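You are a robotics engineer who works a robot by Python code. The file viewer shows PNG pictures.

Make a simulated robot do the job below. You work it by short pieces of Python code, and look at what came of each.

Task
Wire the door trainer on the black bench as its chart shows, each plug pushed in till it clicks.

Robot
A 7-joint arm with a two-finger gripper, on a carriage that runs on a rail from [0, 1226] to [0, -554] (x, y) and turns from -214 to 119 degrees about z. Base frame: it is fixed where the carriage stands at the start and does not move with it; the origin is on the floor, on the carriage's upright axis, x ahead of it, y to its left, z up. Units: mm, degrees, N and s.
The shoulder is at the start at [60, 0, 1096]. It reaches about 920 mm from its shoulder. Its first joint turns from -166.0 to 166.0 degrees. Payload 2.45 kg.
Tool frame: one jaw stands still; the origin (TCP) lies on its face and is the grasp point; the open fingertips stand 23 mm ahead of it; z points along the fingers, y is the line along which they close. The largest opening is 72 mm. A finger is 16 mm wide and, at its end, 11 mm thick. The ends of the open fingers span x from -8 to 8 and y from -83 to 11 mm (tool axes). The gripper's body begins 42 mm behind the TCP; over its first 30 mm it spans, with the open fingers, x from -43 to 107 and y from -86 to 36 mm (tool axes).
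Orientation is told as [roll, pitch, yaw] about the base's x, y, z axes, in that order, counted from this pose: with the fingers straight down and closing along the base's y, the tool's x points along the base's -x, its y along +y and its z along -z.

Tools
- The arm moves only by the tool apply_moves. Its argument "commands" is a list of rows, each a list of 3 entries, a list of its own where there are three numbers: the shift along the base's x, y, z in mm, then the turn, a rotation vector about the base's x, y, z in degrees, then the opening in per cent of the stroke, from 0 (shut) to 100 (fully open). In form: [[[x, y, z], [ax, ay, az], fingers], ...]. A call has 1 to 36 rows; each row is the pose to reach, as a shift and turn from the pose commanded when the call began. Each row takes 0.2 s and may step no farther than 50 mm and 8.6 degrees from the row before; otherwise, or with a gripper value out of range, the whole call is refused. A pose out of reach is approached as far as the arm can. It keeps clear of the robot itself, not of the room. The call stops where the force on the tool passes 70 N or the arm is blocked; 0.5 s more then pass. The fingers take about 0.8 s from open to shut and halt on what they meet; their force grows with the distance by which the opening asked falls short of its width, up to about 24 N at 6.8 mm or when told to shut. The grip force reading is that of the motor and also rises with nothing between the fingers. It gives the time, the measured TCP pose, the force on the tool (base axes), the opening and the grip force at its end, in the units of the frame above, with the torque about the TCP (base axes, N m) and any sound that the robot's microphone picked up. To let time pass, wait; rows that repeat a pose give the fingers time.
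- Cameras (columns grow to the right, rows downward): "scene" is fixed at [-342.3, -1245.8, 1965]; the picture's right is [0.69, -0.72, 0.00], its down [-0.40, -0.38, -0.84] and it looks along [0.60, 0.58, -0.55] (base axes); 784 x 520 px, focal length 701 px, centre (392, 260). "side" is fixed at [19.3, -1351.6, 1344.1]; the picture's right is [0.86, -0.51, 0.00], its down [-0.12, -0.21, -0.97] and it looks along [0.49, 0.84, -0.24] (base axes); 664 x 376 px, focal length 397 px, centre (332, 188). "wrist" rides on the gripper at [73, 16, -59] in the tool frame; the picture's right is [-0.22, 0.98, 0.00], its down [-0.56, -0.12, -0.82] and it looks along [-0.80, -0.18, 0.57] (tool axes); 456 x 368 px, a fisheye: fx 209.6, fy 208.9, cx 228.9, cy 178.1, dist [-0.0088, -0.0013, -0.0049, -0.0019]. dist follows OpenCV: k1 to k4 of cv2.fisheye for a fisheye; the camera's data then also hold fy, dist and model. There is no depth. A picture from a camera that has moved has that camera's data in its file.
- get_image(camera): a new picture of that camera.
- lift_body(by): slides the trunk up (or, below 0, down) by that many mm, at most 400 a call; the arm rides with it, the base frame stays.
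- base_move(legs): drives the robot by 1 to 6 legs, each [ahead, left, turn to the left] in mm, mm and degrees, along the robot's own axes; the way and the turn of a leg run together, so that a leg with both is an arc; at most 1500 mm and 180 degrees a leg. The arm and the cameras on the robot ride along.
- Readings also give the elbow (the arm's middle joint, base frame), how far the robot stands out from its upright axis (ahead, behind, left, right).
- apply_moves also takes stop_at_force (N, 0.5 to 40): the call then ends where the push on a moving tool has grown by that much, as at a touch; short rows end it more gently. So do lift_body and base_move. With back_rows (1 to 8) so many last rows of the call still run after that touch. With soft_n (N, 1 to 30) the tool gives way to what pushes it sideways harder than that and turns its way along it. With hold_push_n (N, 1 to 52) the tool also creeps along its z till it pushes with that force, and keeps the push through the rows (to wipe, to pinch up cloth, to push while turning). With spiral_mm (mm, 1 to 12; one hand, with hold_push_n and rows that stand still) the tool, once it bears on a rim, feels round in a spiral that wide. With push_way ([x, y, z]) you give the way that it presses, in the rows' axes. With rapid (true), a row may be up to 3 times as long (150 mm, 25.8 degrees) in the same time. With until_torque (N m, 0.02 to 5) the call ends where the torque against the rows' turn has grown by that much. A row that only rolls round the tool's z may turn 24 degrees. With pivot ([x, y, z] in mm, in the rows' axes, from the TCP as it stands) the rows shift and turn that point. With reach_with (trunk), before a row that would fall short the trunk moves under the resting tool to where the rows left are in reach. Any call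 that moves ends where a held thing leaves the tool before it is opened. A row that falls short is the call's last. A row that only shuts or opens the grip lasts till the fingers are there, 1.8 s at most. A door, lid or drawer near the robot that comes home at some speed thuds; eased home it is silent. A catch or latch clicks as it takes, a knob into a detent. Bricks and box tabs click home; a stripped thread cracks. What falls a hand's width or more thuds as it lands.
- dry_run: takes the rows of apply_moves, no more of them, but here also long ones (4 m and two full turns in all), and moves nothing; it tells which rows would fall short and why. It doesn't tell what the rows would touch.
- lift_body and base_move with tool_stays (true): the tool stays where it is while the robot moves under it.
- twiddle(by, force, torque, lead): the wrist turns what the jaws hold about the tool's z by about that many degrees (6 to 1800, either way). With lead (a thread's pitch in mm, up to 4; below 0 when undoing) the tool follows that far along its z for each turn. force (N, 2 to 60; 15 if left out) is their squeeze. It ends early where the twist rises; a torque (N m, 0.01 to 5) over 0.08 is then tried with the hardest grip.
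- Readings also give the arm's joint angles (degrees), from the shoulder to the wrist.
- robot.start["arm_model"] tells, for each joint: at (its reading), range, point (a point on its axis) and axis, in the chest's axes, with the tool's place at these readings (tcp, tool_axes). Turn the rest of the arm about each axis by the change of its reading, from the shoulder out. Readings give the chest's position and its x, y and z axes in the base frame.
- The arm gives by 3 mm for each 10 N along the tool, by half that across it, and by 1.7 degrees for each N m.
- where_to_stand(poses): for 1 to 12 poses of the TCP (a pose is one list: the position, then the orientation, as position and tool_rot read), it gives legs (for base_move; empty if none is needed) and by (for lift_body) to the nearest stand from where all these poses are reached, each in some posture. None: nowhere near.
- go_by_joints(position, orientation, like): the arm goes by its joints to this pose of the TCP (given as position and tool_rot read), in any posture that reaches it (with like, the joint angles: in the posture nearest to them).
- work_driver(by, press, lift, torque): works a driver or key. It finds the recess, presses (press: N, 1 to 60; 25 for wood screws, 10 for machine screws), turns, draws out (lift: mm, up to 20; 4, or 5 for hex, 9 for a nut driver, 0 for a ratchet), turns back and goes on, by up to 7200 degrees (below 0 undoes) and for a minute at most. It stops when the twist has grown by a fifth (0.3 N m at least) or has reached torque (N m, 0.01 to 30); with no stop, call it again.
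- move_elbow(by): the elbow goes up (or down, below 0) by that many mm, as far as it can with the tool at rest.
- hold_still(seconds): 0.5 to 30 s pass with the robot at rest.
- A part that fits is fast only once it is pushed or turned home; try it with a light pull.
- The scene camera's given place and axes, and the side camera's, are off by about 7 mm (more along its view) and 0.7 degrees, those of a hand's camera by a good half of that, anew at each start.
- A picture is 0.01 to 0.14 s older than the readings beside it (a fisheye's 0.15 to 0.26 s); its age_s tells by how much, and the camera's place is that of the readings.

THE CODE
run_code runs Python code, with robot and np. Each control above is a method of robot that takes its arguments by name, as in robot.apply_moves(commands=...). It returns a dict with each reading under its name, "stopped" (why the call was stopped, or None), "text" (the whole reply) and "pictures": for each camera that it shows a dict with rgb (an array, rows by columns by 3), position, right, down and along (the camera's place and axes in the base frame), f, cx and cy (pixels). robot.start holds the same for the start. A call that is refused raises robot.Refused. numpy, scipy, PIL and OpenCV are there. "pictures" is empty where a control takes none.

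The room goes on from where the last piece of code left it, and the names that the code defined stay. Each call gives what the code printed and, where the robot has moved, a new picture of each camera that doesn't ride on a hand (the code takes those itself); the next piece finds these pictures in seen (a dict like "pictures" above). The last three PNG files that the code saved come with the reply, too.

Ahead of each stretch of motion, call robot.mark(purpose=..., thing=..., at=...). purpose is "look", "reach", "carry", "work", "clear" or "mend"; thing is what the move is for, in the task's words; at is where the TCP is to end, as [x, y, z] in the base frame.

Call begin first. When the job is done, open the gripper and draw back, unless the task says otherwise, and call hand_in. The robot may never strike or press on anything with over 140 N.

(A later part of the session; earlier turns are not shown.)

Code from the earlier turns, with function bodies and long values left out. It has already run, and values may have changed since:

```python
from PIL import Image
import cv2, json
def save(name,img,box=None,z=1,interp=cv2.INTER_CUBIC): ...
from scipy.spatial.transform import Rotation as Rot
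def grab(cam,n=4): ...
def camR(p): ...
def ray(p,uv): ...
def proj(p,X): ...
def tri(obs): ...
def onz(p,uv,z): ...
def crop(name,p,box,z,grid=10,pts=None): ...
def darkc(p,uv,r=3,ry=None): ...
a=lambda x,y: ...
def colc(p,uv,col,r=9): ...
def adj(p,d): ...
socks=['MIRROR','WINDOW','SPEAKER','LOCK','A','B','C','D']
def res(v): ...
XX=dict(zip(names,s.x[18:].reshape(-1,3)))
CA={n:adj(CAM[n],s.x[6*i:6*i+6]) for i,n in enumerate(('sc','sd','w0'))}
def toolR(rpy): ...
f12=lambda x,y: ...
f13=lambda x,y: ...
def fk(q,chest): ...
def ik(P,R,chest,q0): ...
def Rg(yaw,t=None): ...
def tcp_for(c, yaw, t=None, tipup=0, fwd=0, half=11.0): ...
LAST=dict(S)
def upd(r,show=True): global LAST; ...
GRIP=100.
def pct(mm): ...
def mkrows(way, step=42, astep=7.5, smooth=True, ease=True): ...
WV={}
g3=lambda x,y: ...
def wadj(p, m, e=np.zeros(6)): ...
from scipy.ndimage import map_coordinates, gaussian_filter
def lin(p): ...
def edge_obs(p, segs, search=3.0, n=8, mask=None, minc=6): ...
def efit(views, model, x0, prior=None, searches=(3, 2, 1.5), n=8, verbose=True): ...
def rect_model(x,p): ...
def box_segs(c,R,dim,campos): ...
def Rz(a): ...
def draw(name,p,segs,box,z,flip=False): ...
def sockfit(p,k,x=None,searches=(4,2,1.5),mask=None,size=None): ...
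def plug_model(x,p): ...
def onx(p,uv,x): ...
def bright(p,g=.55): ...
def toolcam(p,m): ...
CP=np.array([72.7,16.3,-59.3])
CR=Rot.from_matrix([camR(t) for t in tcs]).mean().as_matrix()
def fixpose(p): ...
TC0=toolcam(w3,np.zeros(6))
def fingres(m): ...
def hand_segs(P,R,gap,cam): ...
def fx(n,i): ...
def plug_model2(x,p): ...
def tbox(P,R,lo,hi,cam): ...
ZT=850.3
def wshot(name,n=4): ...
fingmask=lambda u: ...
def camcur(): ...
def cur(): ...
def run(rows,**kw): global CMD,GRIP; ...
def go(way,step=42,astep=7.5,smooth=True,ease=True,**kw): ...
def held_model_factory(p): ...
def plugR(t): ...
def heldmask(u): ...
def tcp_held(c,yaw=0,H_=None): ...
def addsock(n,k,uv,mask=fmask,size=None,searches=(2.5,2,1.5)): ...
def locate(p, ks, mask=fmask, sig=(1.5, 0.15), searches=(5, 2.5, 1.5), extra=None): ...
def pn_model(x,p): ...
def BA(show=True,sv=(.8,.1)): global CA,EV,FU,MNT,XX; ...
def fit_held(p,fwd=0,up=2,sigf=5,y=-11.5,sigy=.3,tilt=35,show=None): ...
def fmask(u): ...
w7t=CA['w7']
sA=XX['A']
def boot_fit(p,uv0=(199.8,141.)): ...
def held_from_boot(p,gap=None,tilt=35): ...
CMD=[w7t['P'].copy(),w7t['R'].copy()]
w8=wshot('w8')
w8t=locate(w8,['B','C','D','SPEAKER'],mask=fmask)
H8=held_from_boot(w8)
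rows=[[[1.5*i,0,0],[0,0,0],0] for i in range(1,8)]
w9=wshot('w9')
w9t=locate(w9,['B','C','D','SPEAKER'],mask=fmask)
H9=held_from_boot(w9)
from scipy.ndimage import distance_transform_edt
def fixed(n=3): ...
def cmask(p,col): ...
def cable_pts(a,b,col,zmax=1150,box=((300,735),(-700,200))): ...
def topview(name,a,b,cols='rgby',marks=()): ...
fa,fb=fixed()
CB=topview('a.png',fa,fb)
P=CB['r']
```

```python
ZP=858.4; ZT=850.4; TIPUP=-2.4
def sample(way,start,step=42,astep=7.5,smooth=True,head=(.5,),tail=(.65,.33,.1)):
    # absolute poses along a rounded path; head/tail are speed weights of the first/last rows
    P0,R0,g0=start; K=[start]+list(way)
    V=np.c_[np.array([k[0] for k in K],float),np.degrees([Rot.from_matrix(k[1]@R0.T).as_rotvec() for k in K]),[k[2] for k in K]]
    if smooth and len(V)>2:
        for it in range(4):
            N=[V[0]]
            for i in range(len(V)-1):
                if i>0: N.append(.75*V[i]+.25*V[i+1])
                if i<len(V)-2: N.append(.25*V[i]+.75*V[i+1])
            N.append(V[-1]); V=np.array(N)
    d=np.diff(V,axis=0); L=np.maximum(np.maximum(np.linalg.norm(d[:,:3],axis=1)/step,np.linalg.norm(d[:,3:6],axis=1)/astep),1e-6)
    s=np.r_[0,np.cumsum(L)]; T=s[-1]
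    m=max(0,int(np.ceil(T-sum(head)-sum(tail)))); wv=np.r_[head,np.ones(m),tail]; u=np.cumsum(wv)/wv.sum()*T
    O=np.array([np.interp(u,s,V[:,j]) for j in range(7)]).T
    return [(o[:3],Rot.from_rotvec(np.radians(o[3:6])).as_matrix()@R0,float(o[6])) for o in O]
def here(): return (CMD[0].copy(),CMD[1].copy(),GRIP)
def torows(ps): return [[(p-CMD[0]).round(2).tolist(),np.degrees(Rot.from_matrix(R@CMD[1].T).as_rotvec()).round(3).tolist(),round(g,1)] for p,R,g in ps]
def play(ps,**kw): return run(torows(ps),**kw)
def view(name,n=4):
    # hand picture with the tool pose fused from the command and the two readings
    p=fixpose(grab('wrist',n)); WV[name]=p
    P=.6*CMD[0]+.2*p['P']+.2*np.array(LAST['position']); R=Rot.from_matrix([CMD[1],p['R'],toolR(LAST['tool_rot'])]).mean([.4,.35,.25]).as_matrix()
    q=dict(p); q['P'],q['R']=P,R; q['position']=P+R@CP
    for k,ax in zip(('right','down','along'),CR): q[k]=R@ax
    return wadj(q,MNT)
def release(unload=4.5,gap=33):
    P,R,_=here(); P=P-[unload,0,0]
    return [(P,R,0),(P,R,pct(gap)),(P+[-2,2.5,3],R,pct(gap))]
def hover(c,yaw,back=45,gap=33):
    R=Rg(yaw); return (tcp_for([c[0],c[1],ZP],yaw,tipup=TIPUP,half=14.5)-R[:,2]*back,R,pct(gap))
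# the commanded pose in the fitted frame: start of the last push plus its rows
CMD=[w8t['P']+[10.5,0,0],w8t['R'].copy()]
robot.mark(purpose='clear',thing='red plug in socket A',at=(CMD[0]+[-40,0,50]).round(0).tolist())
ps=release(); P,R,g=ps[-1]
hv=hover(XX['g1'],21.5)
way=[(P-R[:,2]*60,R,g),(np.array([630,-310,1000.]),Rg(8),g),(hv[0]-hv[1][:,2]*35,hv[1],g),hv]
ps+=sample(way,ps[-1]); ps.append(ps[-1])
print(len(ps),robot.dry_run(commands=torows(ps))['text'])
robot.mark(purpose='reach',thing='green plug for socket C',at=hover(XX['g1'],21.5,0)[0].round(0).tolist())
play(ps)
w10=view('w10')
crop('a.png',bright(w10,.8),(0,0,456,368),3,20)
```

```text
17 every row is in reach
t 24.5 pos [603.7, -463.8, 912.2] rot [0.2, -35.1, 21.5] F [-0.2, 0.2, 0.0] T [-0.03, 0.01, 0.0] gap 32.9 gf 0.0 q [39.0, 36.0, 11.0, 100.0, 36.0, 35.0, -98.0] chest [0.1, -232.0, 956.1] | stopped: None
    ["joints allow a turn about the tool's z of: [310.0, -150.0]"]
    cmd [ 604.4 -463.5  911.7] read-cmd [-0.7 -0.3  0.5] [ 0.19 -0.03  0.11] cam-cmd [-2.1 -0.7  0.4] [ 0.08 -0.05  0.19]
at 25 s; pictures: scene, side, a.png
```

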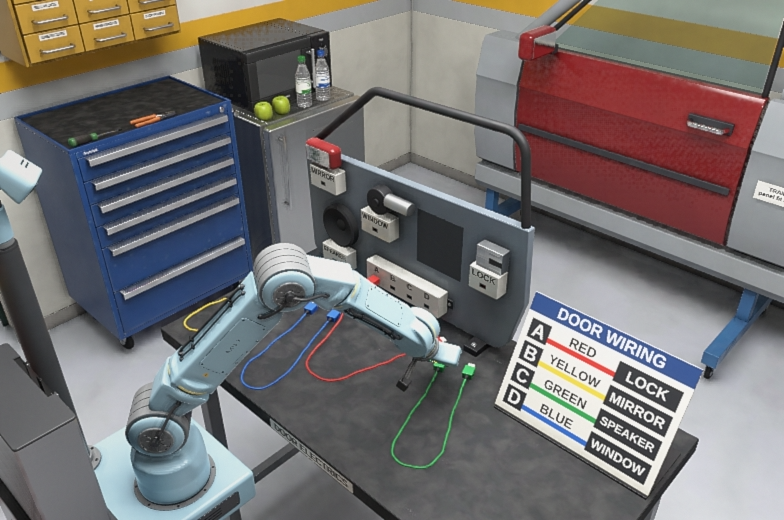

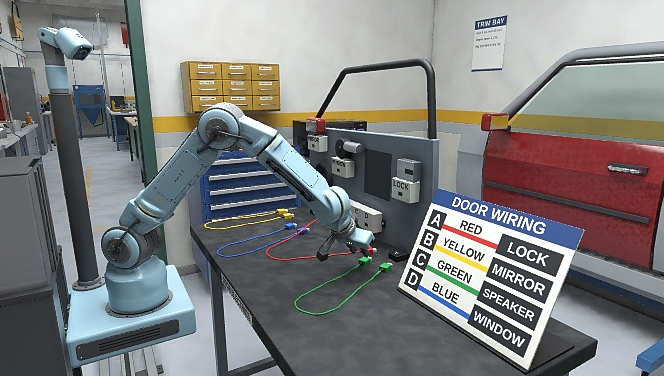

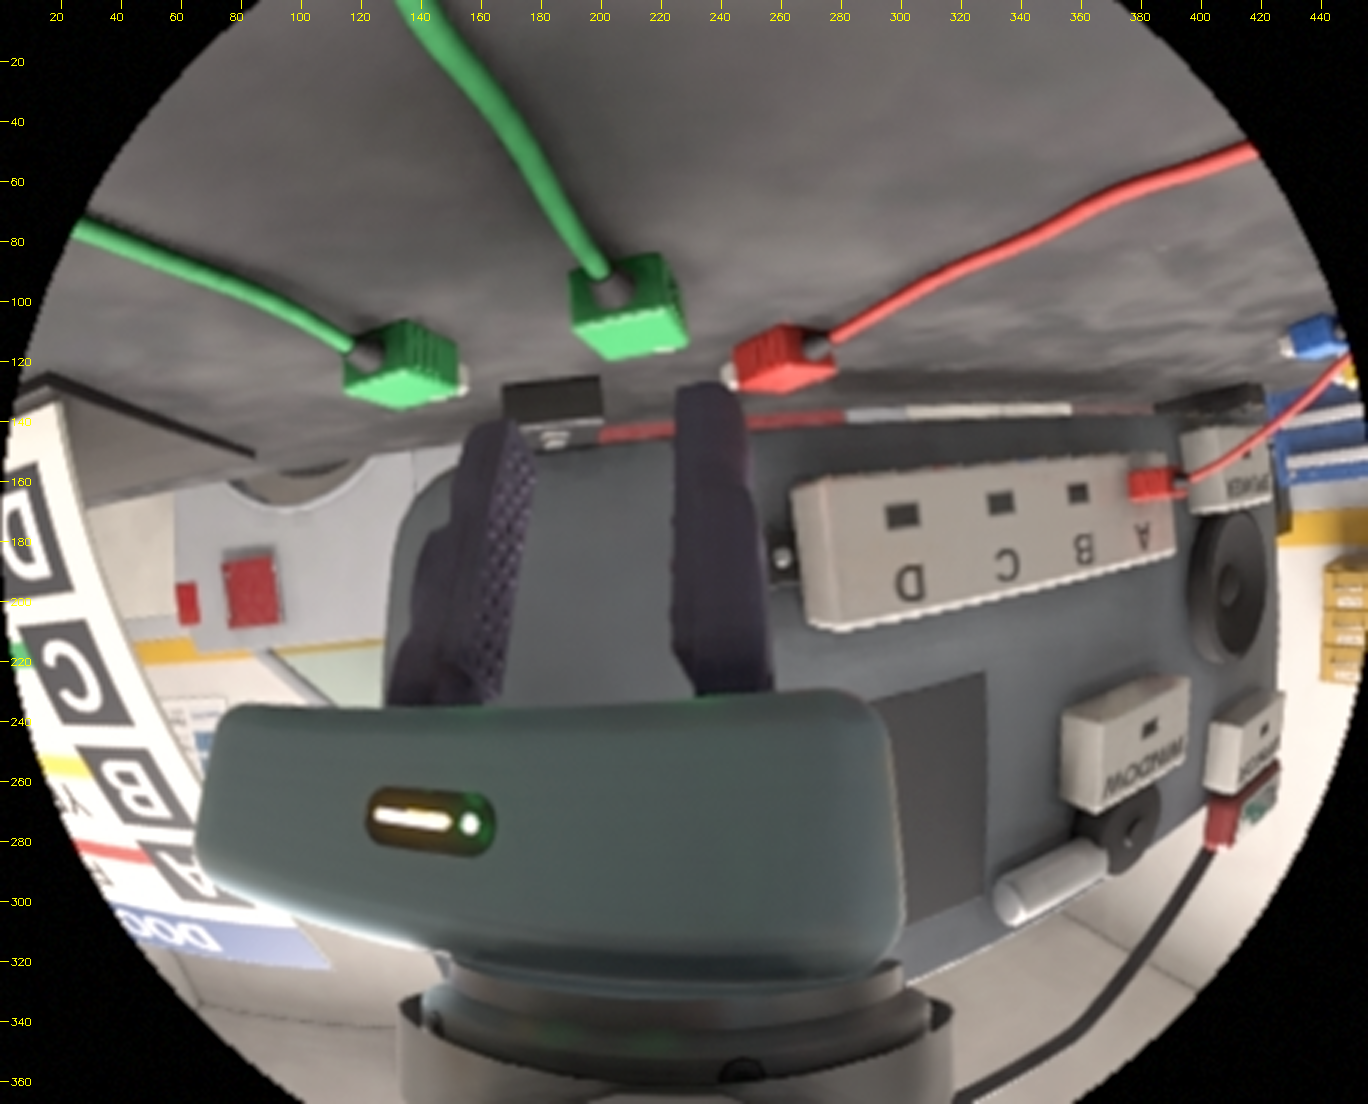

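```python
MK2=np.zeros((368,456),np.uint8)
cv2.fillPoly(MK2,[np.array([(222,125),(244,123),(252,150),(260,236),(221,236)]),np.array([(168,136),(154,142),(147,170),(126,236),(171,236),(181,152)])],1); MK2[228:,60:305]=1
def omask(u): return MK2[int(round(u[1])),int(round(u[0]))]>0
def fit_lying(p,c,yaw,mask=omask,sigz=.4,searches=(4,2.5,1.5,1.5)):
    x0=np.r_[c[0],c[1],ZP,yaw,30,23.7,16]
    v=efit([(p,mask)],plug_model2,x0,lambda x:[(x[2]-ZP)/sigz*3,(x[4]-30)/.1,(x[5]-23.7)/.15,(x[6]-16)/.1],searches,n=10); print('  lying',v.round(2)); return v
def show_plugs(name,p,vs,box=(90,60,300,160),z=6):
    draw(name,bright(p,.75),[s for v in vs for s,vv in zip(*plug_model2(v,p)) if vv],box,z)
w10t=locate(w10,['B','C','D','WINDOW'],mask=omask,sig=(.7,.1),searches=(3,2,1.5))
vg1=fit_lying(w10t,XX['g1'],21.5); vg2=fit_lying(w10t,XX['g2'],22); vr2=fit_lying(w10t,XX['r2'],-22)
show_plugs('a.png',w10t,[vg1,vg2,vr2],(105,70,290,145),8)
print(w10t['P'],CMD[0])
```

```text
locate [-0.18 -1.08 -0.52 -0.02  0.02  0.  ] {'B': (32, 0.06), 'C': (32, 0.06), 'D': (32, 0.06), 'WINDOW': (32, 0.15)}
  n 86 med res px 0.24
  lying [ 644.15 -462.59  858.41   19.7    30.06   22.87   15.54]
  n 88 med res px 0.28
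  lying [ 669.45 -527.76  858.33   19.29   29.97   23.65   15.41]
  n 79 med res px 0.11
  lying [ 698.06 -402.08  858.37  -22.68   27.76   23.13   16.01]
[ 603.63497243 -464.74357828  911.32264781] [ 604.36991685 -463.46033074  911.69740221]
at 25 s; pictures: a.png
```

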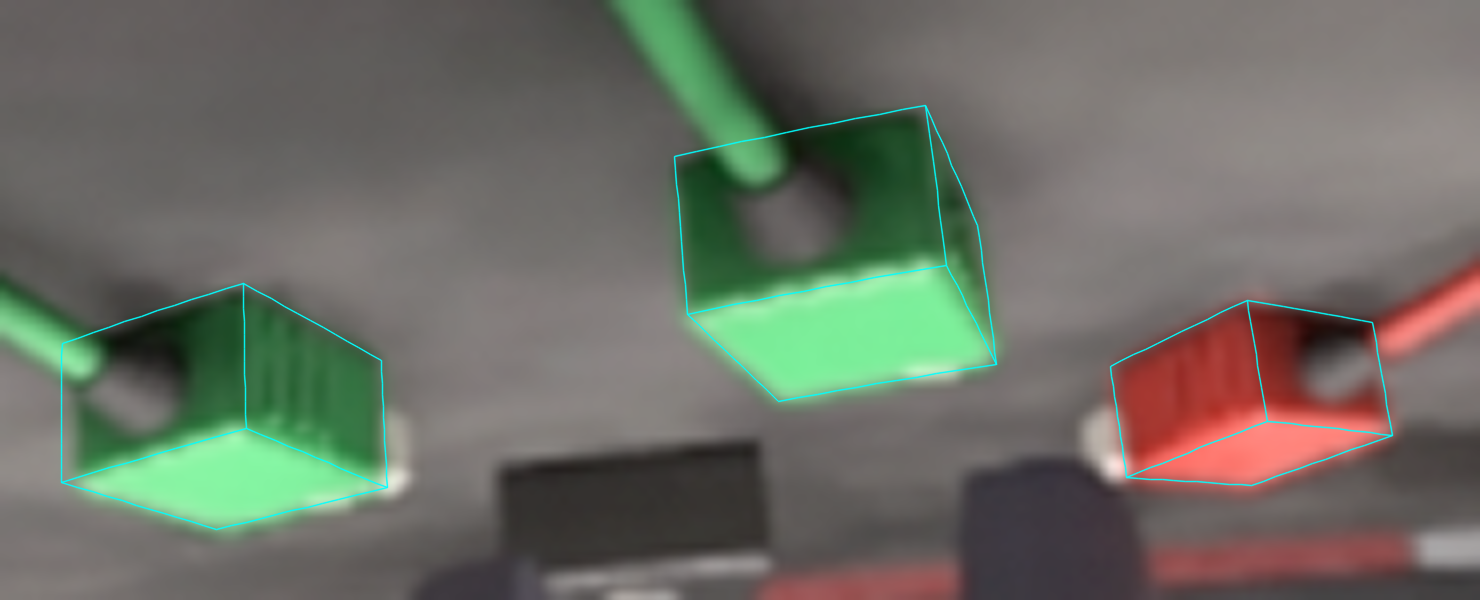

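```python
def anchor(pt,w=.7):
    # pull the commanded-pose estimate toward the pose found from the sockets
    global CMD
    CMD=[(1-w)*CMD[0]+w*pt['P'],Rot.from_matrix([CMD[1],pt['R']]).mean([1-w*.6,w*.6]).as_matrix()]
def grasp(c,yaw,fwd=0.,gap=33):
    R=Rg(yaw); Pa=tcp_for([c[0],c[1],ZP],yaw,tipup=TIPUP,fwd=fwd,half=14.8); Pb=tcp_for([c[0],c[1],ZP],yaw,tipup=TIPUP,fwd=fwd,half=12.0)
    ps=sample([(Pa-R[:,2]*24,R,pct(gap)),(Pa-R[:,2]*1.5,R,pct(gap))],here(),step=18,head=(.7,),tail=(.6,.3))
    ps+=[(Pb,R,pct(27)),(Pb,R,0)]
    return play(ps)
anchor(w10t,1.)
grasp([644.6,-462.4],20.3)
w11=view('w11'); H=held_from_boot(w11,LAST['finger_gap'])
crop('b.png',bright(w11,.8),(150,105,260,190),10,10)
if 21.5<LAST['finger_gap']<24.5 and np.linalg.norm(LAST['contact_force'])<8:
    sC=XX['C']; robot.mark(purpose='carry',thing='green plug to socket C',at=tcp_held(sC+[-17,0,0])[0].round(0).tolist())
    way=[(*tcp_held([632,-462,900],18),0),(*tcp_held([640,-350,935],5),0),(*tcp_held(sC+[-62,0,2]),0),(*tcp_held(sC+[-37,0,0]),0)]
    ps=sample(way,here(),step=34); ps.append(ps[-1]); play(ps)
    w12=view('w12'); crop('a.png',bright(w12,.8),(0,0,456,368),3,20)
    w12t=locate(w12,['B','D','SPEAKER','WINDOW'],mask=fmask,searches=(4,2,1.5)); H=held_from_boot(w12,LAST['finger_gap'])
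    print('plug-socket',(w12t['P']+w12t['R']@H[:3]-sC).round(2))
```

```text
t 26.4 pos [628.5, -454.8, 876.1] rot [0.2, -35.0, 20.4] F [-0.5, -0.2, 0.9] T [-0.01, -0.02, -0.02] gap 22.9 gf 23.9 q [37.0, 41.0, 12.0, 98.0, 39.0, 30.0, -97.0] chest [0.1, -232.0, 956.1] | stopped: None
    ["joints allow a turn about the tool's z of: [300.0, -160.0]"]
    cmd [ 628.1 -455.7  874.8] read-cmd [0.4 0.9 1.3] [0.15 0.06 0.21] cam-cmd [-0.6  2.7  0.9] [0.16 0.05 0.04]
  boot [199.91 138.09   9.95] 33 0.06 rel tip [ -1.1  -11.45   1.66]
t 28.7 pos [687.2, -269.2, 938.2] rot [0.0, -34.9, 0.3] F [-0.2, -0.2, -0.3] T [0.01, 0.02, 0.01] gap 22.9 gf 23.9 q [-6.0, 34.0, -16.0, 98.0, 36.0, 20.0, -44.0] chest [0.2, -232.1, 956.1] | stopped: None
    ["joints allow a turn about the tool's z of: [260.0, -210.0]"]
    cmd [ 686.1 -270.7  936.4] read-cmd [1.1 1.5 1.8] [-0.   0.1  0.3] cam-cmd [0.3 3.  1.5] [-0.   -0.07  0.18]
  locate [-1.06  1.92 -0.29 -0.02  0.09 -0.  ] {'B': (32, 0.1), 'D': (32, 0.07), 'WINDOW': (32, 0.06)}
  boot [199.78 137.58  10.54] 36 0.08 rel tip [ -1.23 -11.45   1.4 ]
plug-socket [-37.92   2.85  -0.06]
at 29 s; pictures: scene, side, b.png, a.png
```

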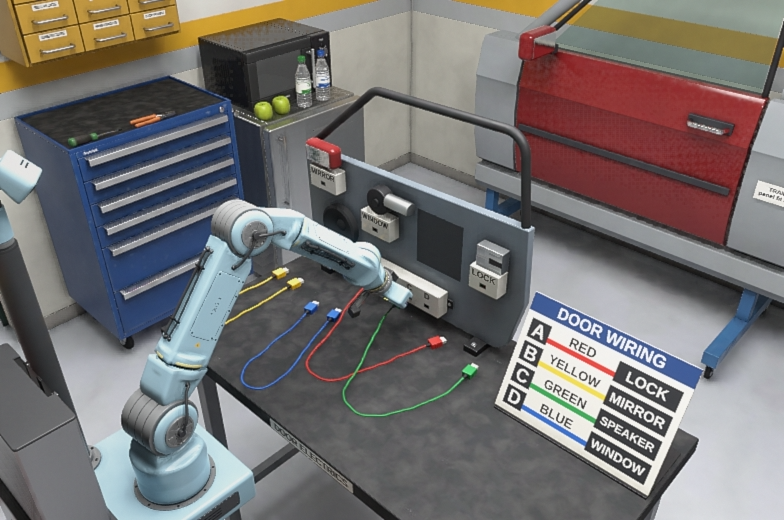

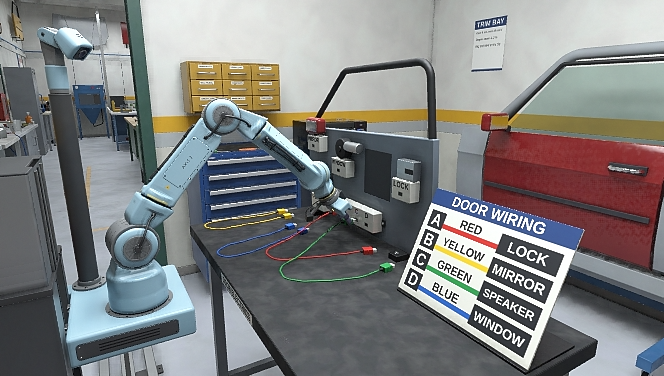

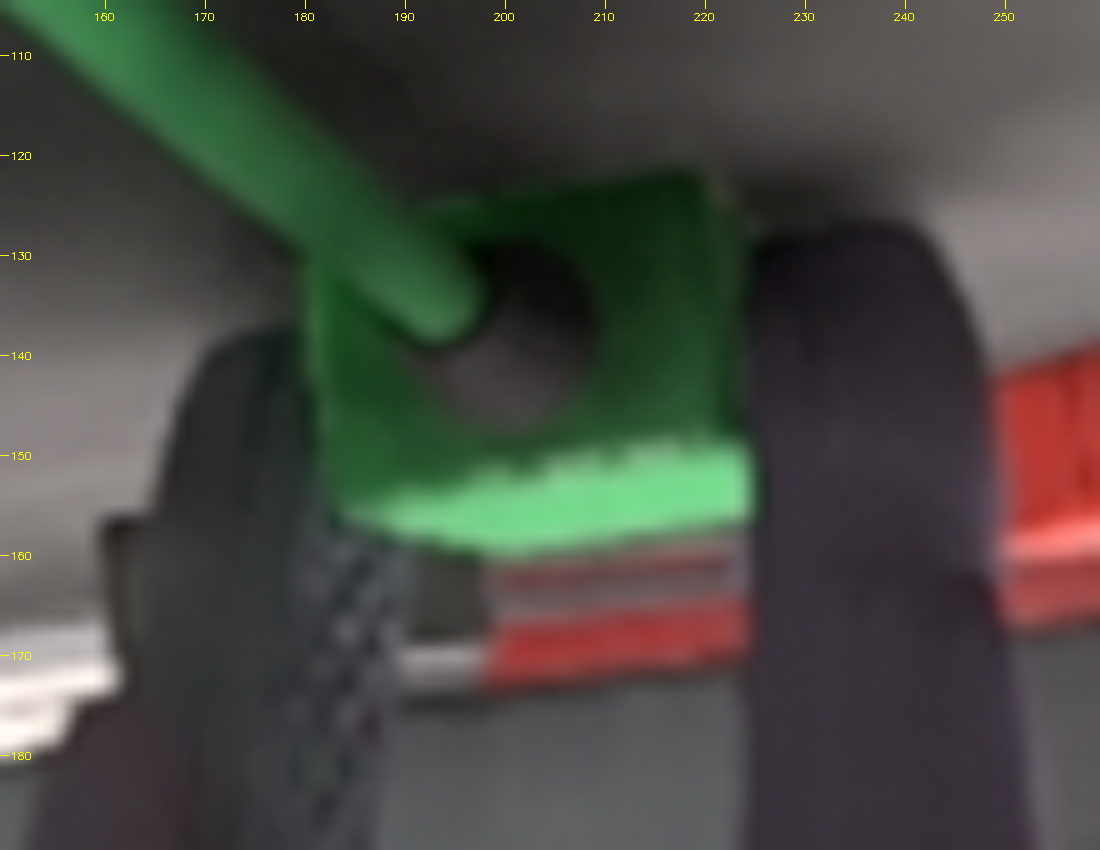

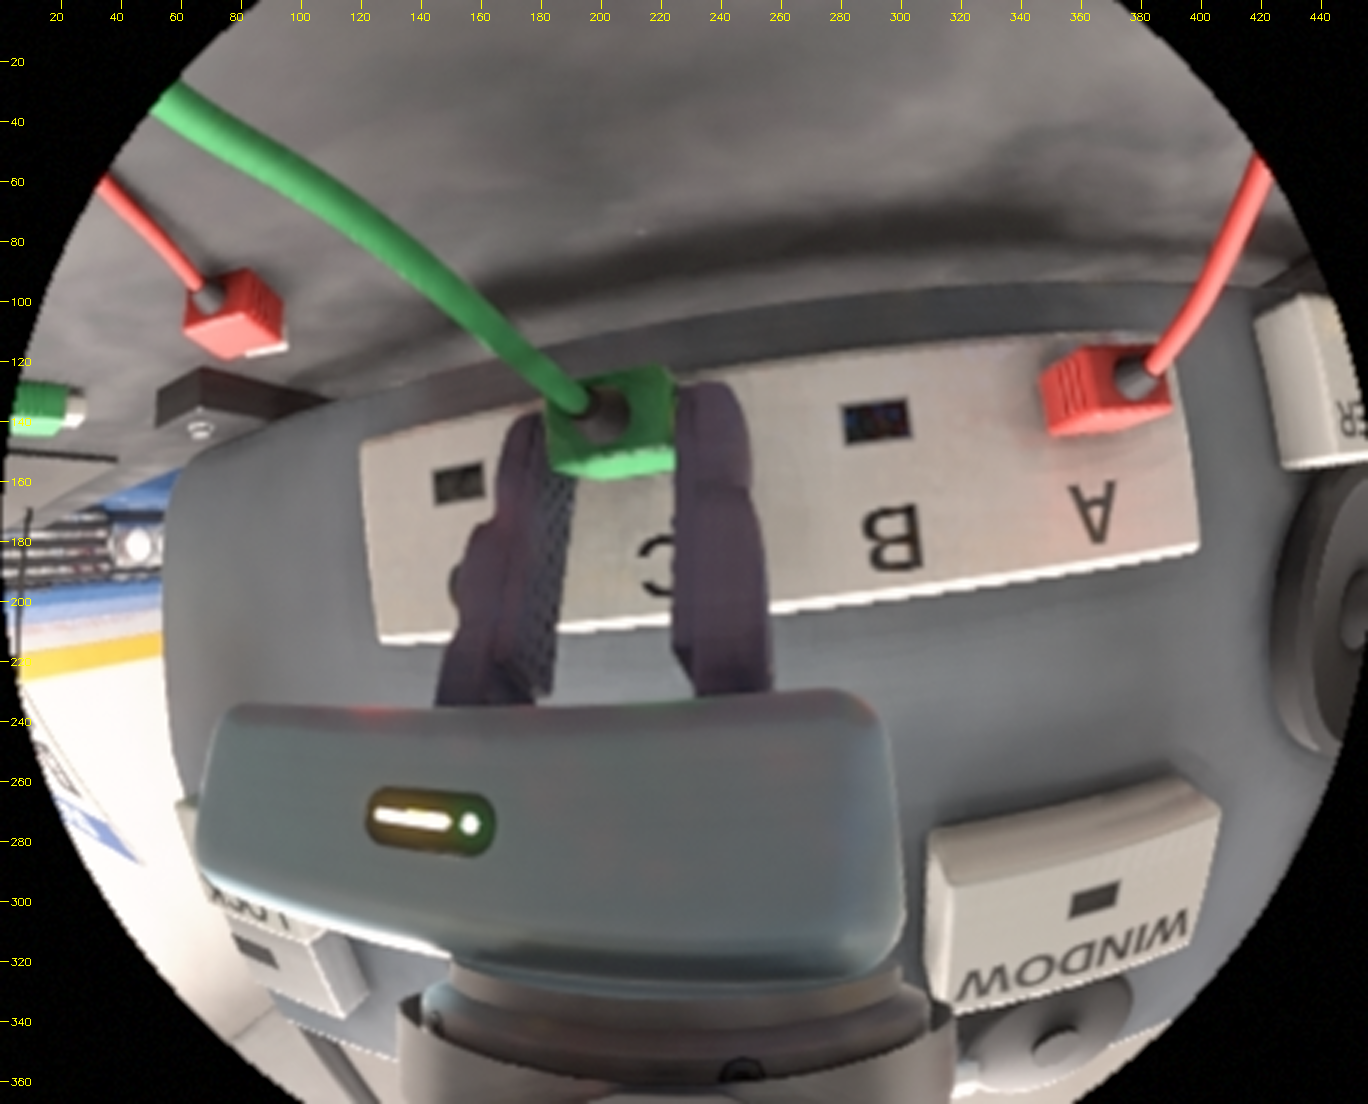

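```python
AIM=np.array([0,.3,-.3])
def insert(k,pt,thing,depth=-12.0,lim=20):
    global CMD
    CMD=[pt['P'].copy(),pt['R'].copy()]; s=XX[k]+AIM
    robot.mark(purpose='work',thing=thing,at=tcp_held(s+[-17,0,0])[0].round(0).tolist())
    c0=CMD[0]+CMD[1]@H[:3]-s; xs=[]
    P1,R=tcp_held(s+[-32,0,0]); ps=sample([(P1,R,0)],here(),step=5,head=(.8,),tail=(.7,))
    ps+=[(*tcp_held(s+[x,0,0]),0) for x in (-30.5,-28.5,-26,-23.5,-21,-18.5,-16.5,-15,-13.5,depth)]
    end=ps[-1]
    r=play(ps,stop_at_force=lim)
    return r
H[:3]=(H[:3]+held_from_boot(w11,22.9)[:3])/2
r=insert('C',w12t,'green plug into socket C')
w13=view('w13'); w13t=locate(w13,['B','D','WINDOW'],mask=fmask,searches=(6,3,1.5)); H2=held_from_boot(w13,LAST['finger_gap'])
print('plug-socket',(w13t['P']+w13t['R']@H2[:3]-sC).round(2))
crop('a.png',bright(w13,.8),(120,80,330,240),6,10)
```

```text
boot [199.91 138.09   9.95] 33 0.06 rel tip [ -1.1  -11.45   1.66]
t 31.3 pos [706.2, -270.7, 937.5] rot [0.3, -34.5, -0.2] F [-18.6, 3.7, 2.5] T [-0.01, 0.18, -0.15] gap 22.9 gf 23.8 q [-8.0, 37.0, -19.0, 93.0, 35.0, 24.0, -44.0] chest [-0.8, -231.4, 956.5] | stopped: None
    ["joints allow a turn about the tool's z of: [250.0, -210.0]", 'heard: snap']
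    cmd [ 711.2 -270.4  936.2] read-cmd [-5.  -0.3  1.3] [ 0.25  0.5  -0.03] cam-cmd [-5.1 -0.2  1.2] [ 0.19  0.45 -0.  ]
  locate [-2.37 -0.47  0.41 -0.02  0.03  0.  ] {'B': (32, 0.08), 'D': (32, 0.08), 'WINDOW': (32, 0.08)}
  boot [200.21 137.75  10.33] 36 0.08 rel tip [ -0.47 -11.45   1.36]
plug-socket [-15.78  -0.22   0.32]
at 31 s; pictures: scene, side, a.png
```

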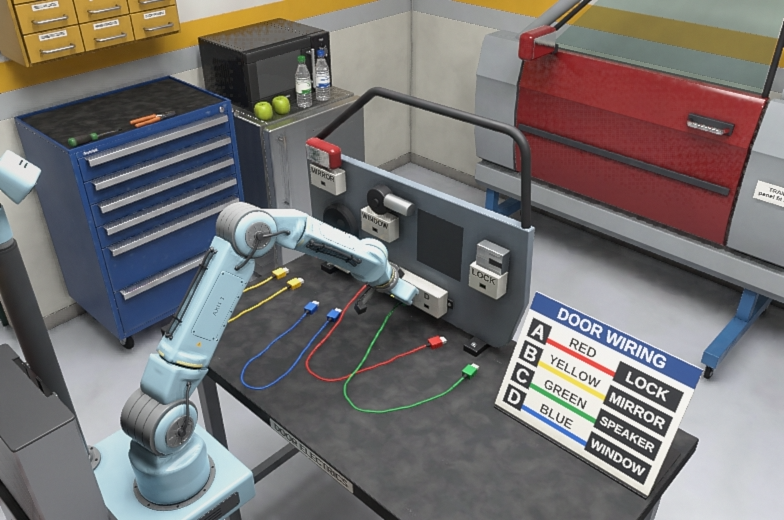

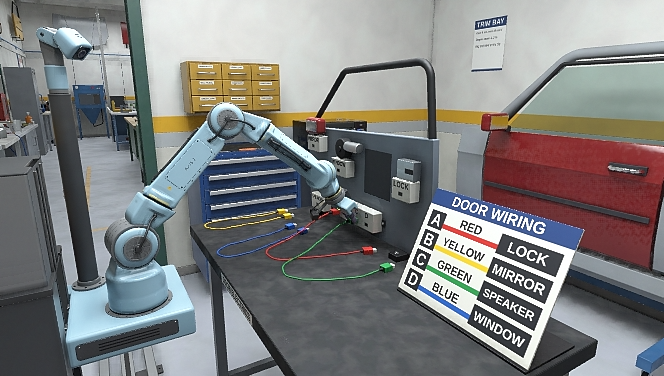

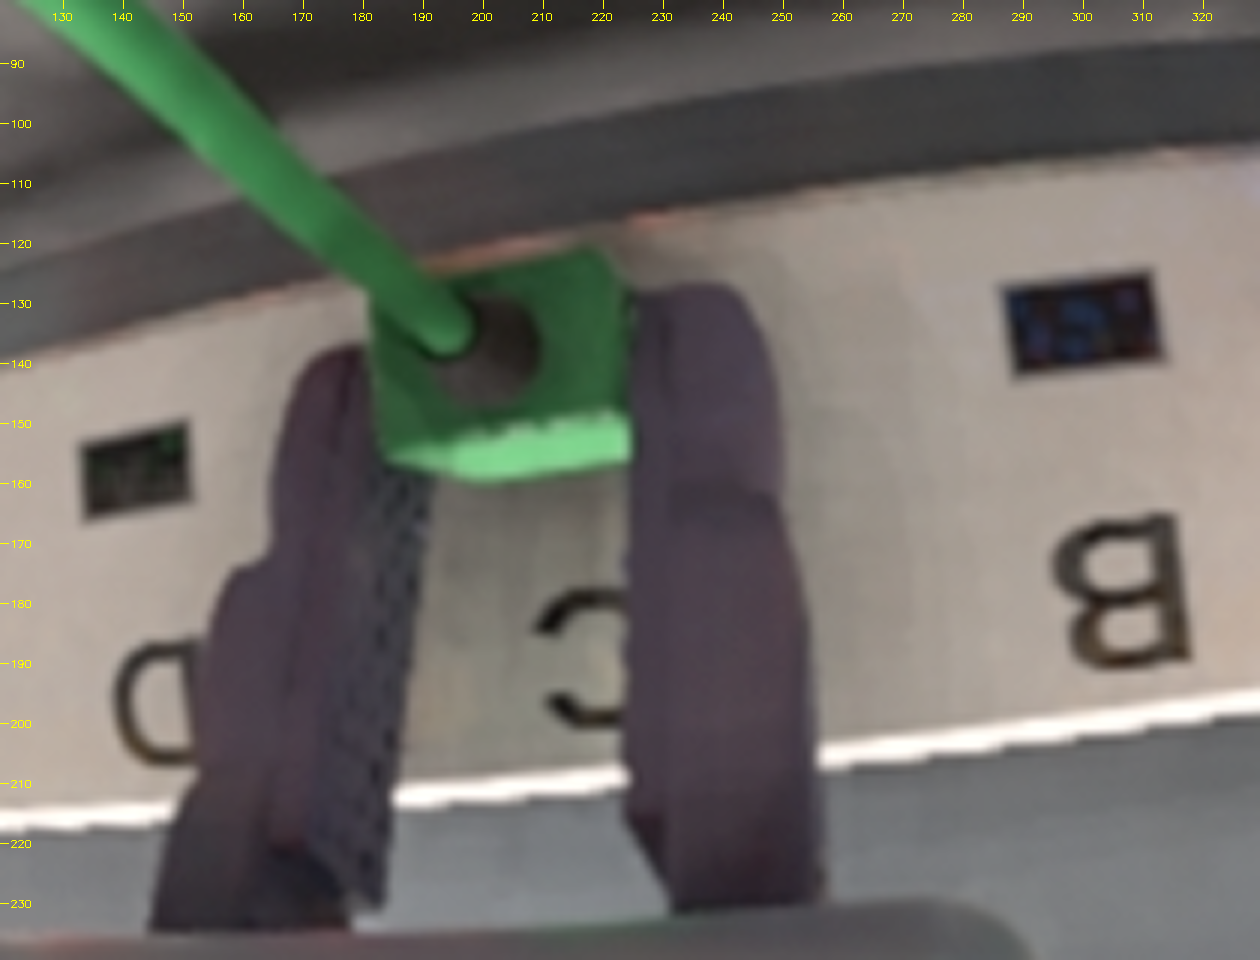

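```python
def ortho(name,p,z,xr=(290,760),yr=(-720,180),s=1.5,marks=()):
    X,Y=np.meshgrid(np.arange(xr[1],xr[0],-1/s),np.arange(yr[1],yr[0],-1/s),indexing='ij')
    U=proj(p,np.c_[X.ravel(),Y.ravel(),np.full(X.size,z)]).astype(np.float32)
    img=cv2.remap(p['rgb'],U[:,0].reshape(X.shape),U[:,1].reshape(X.shape),cv2.INTER_CUBIC)
    px=lambda x,y:(int((yr[1]-y)*s),int((xr[1]-x)*s))
    for x in range(-(-xr[0]//50)*50,xr[1],50): cv2.line(img,px(x,yr[1]),px(x,yr[1]-8/s),(255,255,0)); cv2.putText(img,str(x),px(x,yr[1]-10/s),0,.4,(255,255,0))
    for y in range(-(-yr[0]//50)*50,yr[1],50): cv2.line(img,px(xr[1],y),px(xr[1]-8/s,y),(255,255,0)); cv2.putText(img,str(y),px(xr[1]-20/s,y+12/s),0,.4,(255,255,0))
    for m in marks: cv2.circle(img,px(m[0],m[1]),2,(255,0,255),-1)
    Image.fromarray(img).save(name)
fa,fb=fixed()
ortho('a.png',fa,853)
def fit_fixed(c,yaw,views):
    x0=np.r_[c[0],c[1],ZP,yaw,30,23.7,16]
    v=efit([(p,None) for p in views],plug_model2,x0,lambda x:[(x[2]-ZP)/.1,(x[4]-30)/.05,(x[5]-23.7)/.05,(x[6]-16)/.05],(2.5,2,1.5,1.5),n=6); print('  fixed',v.round(1)); return v
v=fit_fixed([669.5,-527.8],12,[fa,fb])
ortho('b.png',fa,866,(600,740),(-580,-360),5,[v[:2],vr2[:2]])
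```

```text
n 105 med res px 0.2
  fixed [ 672.2 -530.   858.3    5.5   30.    23.7   16. ]
at 31 s; pictures: a.png, b.png
```

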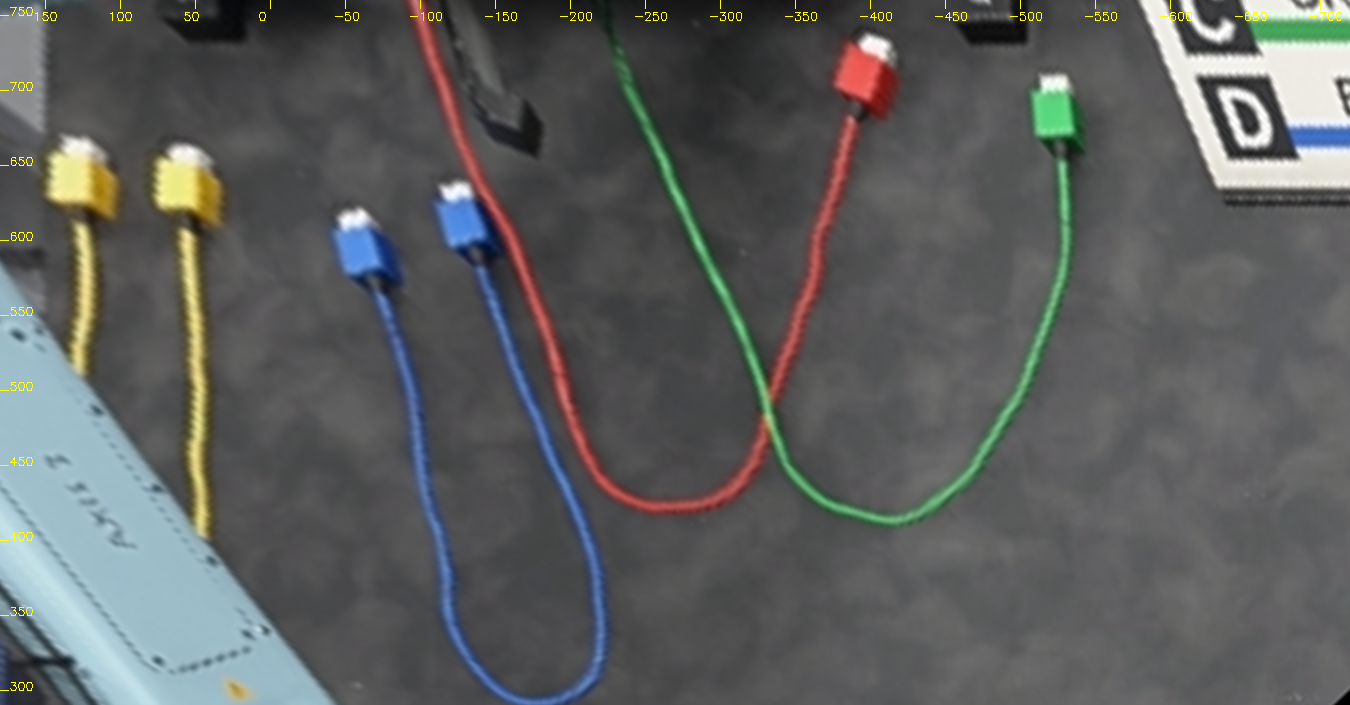

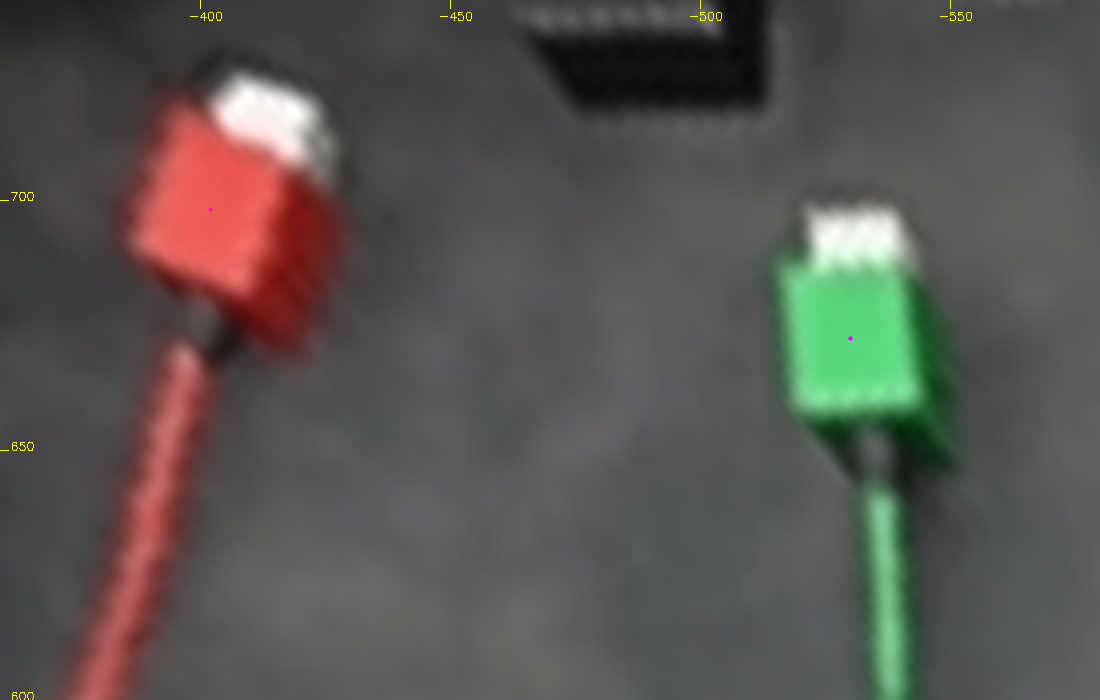

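```python
AIM=np.array([0,.5,-.2])
def leave_to(hv,mid,thing_clear,thing,unload=5.,up=60):
    robot.mark(purpose='clear',thing=thing_clear,at=(CMD[0]-CMD[1][:,2]*up).round(0).tolist())
    ps=release(unload); P,R,g=ps[-1]
    way=[(P-R[:,2]*up,R,g)]+[(np.array(m[0],float),Rg(m[1]),g) for m in mid]+[(hv[0]-hv[1][:,2]*35,hv[1],g),hv]
    ps+=sample(way,ps[-1]); ps.append(ps[-1])
    t=robot.dry_run(commands=torows(ps))['text']; print(len(ps),t)
    assert t.startswith('every row')
    # release first, then the reach, so that each carries its own mark
    play(ps[:2])
    robot.mark(purpose='reach',thing=thing,at=(hv[0]+hv[1][:,2]*45).round(0).tolist())
    return play(ps[2:])
leave_to(hover([672,-530],5.5),[([640,-410,985],3)],'green plug in socket C','green plug for the SPEAKER socket')
w14=view('w14')
w14t=locate(w14,['D','B','WINDOW'],mask=omask,sig=(.7,.1),searches=(3,2,1.5))
vg2=fit_lying(w14,[672,-530],5.5); vr2=fit_lying(w14,vr2[:2],-22)
show_plugs('b.png',w14,[vg2,vr2],(150,70,380,145),6)
crop('a.png',bright(w14,.8),(0,0,456,368),3,20)
```

```text
15 every row is in reach
t 32.0 pos [706.9, -271.0, 937.7] rot [-0.2, -35.0, 0.2] F [-2.0, 3.0, 1.5] T [0.04, 0.01, 0.02] gap 32.8 gf 0.1 q [-8.0, 37.0, -18.0, 93.0, 36.0, 23.0, -45.0] chest [0.0, -232.0, 956.0] | stopped: None
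    ["joints allow a turn about the tool's z of: [250.0, -210.0]"]
    cmd [ 706.2 -270.4  936.2] read-cmd [ 0.7 -0.6  1.5] [-0.16  0.    0.09] cam-cmd [0.2 0.2 1.9] [-0.03  0.02  0.09]
t 34.7 pos [633.1, -522.1, 913.9] rot [-0.1, -35.5, 5.7] F [0.2, 0.1, -0.4] T [0.01, -0.02, 0.01] gap 32.8 gf 0.0 q [32.0, 39.0, -2.0, 92.0, 43.0, 34.0, -88.0] chest [0.2, -232.1, 956.4] | stopped: None
    ["joints allow a turn about the tool's z of: [290.0, -160.0]"]
    cmd [ 631.8 -519.3  911.7] read-cmd [ 1.3 -2.8  2.2] [-0.03 -0.51  0.14] cam-cmd [ 0.8 -1.6  0.3] [ 0.06 -0.53  0.09]
  locate [-0.41 -2.59  0.04  0.5  -0.09  0.02] {'D': (32, 0.08), 'B': (30, 0.64), 'WINDOW': (13, 0.37)}
  n 68 med res px 0.19
  lying [ 669.07 -526.04  858.43    4.72   30.09   22.94   14.53]
  n 87 med res px 0.29
  lying [ 693.52 -401.83  858.34  -17.59   29.9    25.47   14.65]
at 35 s; pictures: scene, side, b.png, a.png
```

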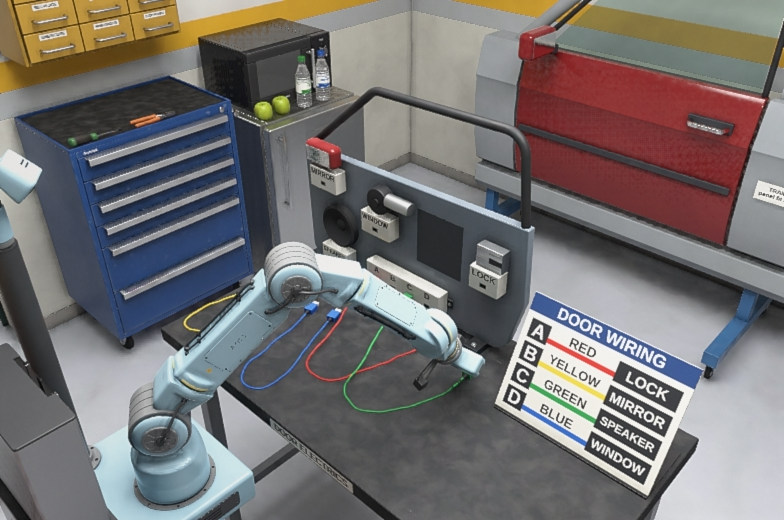

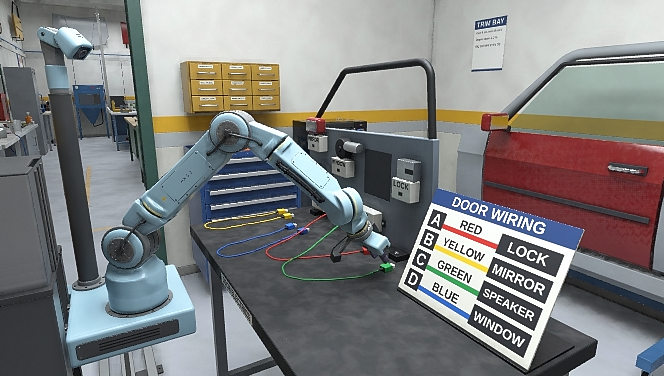

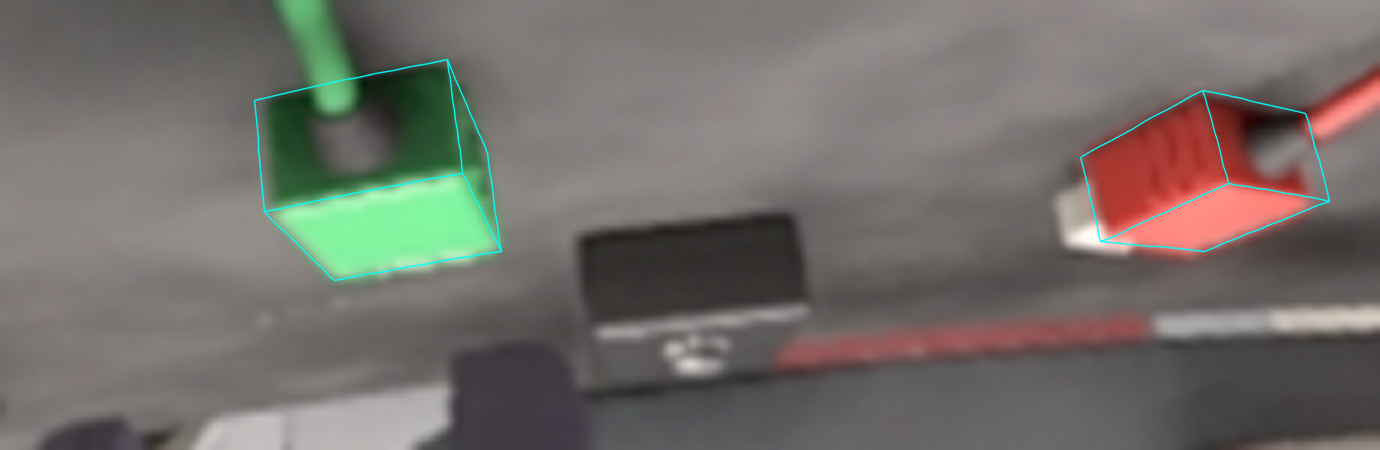

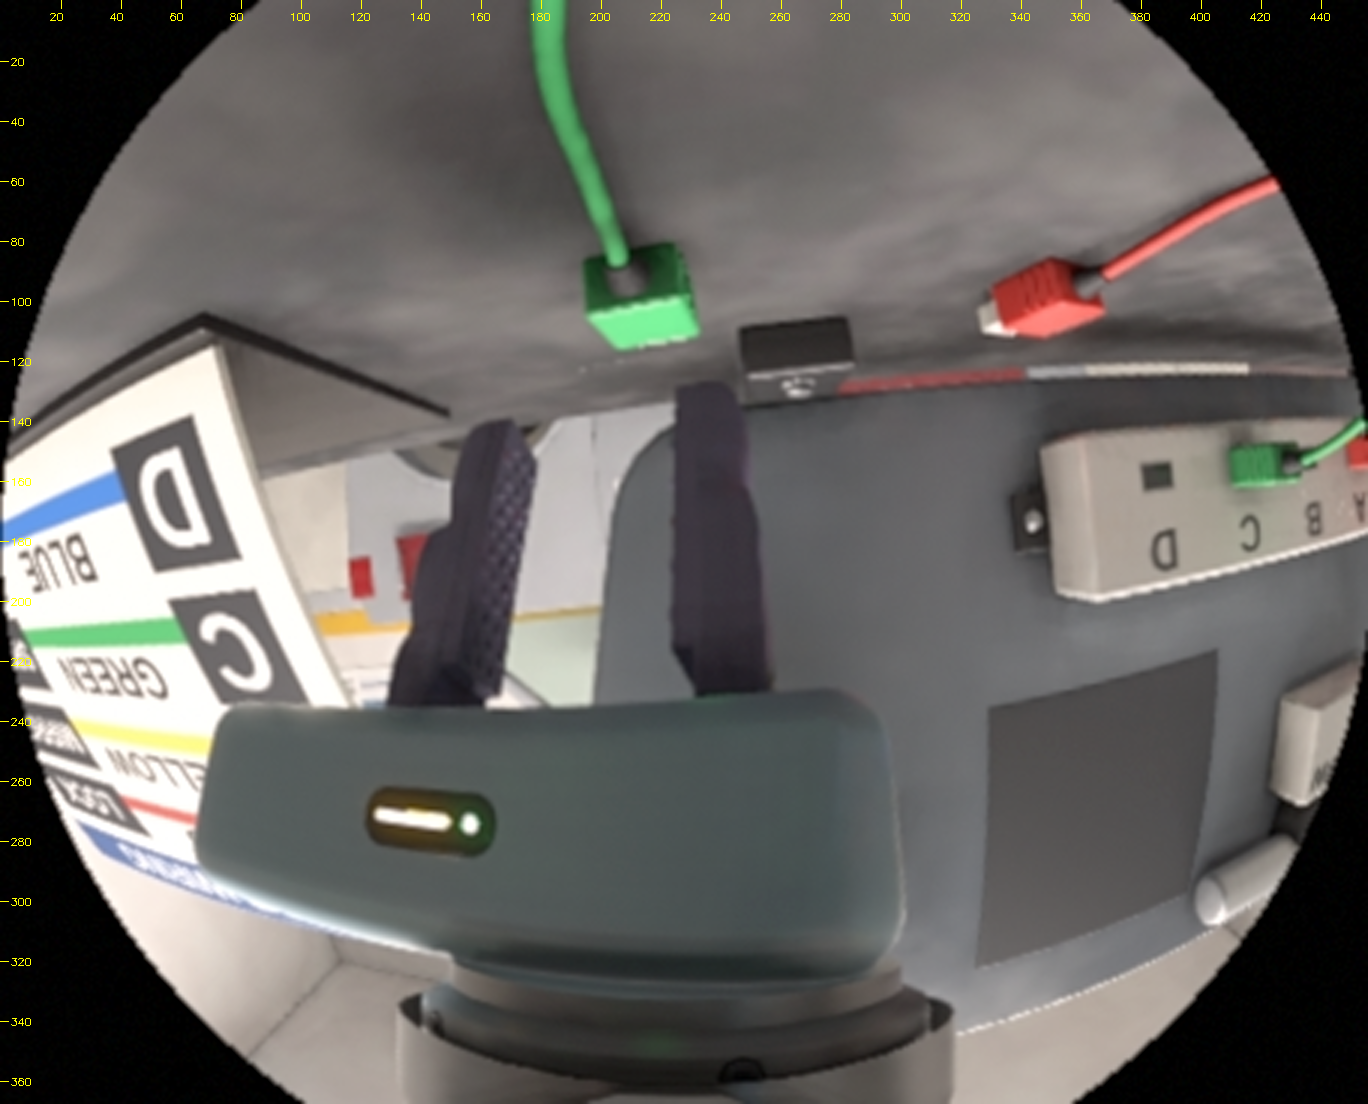

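```python
def view(name,n=4,wc=.2):
    p=fixpose(grab('wrist',n)); WV[name]=p; w=(1-wc)/2
    P=wc*CMD[0]+w*p['P']+w*np.array(LAST['position']); R=Rot.from_matrix([CMD[1],p['R'],toolR(LAST['tool_rot'])]).mean([.1,.5,.4]).as_matrix()
    q=dict(p); q['P'],q['R']=P,R; q['position']=P+R@CP
    for k,ax in zip(('right','down','along'),CR): q[k]=R@ax
    return wadj(q,MNT)
w14=view('w14')
w14t=locate(w14,['D'],mask=omask,sig=(.7,.1),searches=(3,2,1.5))
vg2=fit_lying(w14t,[670,-528],5); fit_lying(w14t,[698,-402],-22.5)
print(w14t['P'],CMD[0])
anchor(w14t,1.); CMD[1]=w14t['R'].copy()
if abs(vg2[0]-670.5)<3.5 and abs(vg2[1]+529)<3.5:
    grasp([(vg2[0]+670.5)/2,vg2[1]],5.)
    w15=view('w15'); H=held_from_boot(w15,LAST['finger_gap'])
    crop('b.png',bright(w15,.8),(150,105,260,190),10,10)
```

```text
locate [ 0.36 -0.37  0.8   0.03 -0.04 -0.05] {'D': (32, 0.05)}
  n 86 med res px 0.23
  lying [ 673.75 -527.27  858.41    3.89   30.07   22.75   15.55]
  n 76 med res px 0.28
  lying [ 699.56 -401.16  858.37  -32.81   28.95   23.7    15.98]
[ 632.97722487 -521.52255013  913.56550641] [ 631.79111337 -519.30869947  911.69992756]
t 36.5 pos [656.2, -516.2, 875.0] rot [0.2, -34.7, 5.0] F [-0.4, 0.1, 0.3] T [0.01, 0.02, -0.01] gap 22.7 gf 24.5 q [30.0, 45.0, -2.0, 89.0, 44.0, 31.0, -87.0] chest [0.1, -232.2, 956.4] | stopped: None
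    ["joints allow a turn about the tool's z of: [280.0, -170.0]"]
    cmd [ 657.9 -516.5  874.8] read-cmd [-1.7  0.3  0.2] [0.14 0.31 0.11] cam-cmd [-1.   0.7  0. ] [0.1  0.27 0.1 ]
  boot [202.66 143.25   9.87] 36 0.16 rel tip [  2.79 -11.35   3.95]
at 37 s; pictures: scene, side, b.png
```

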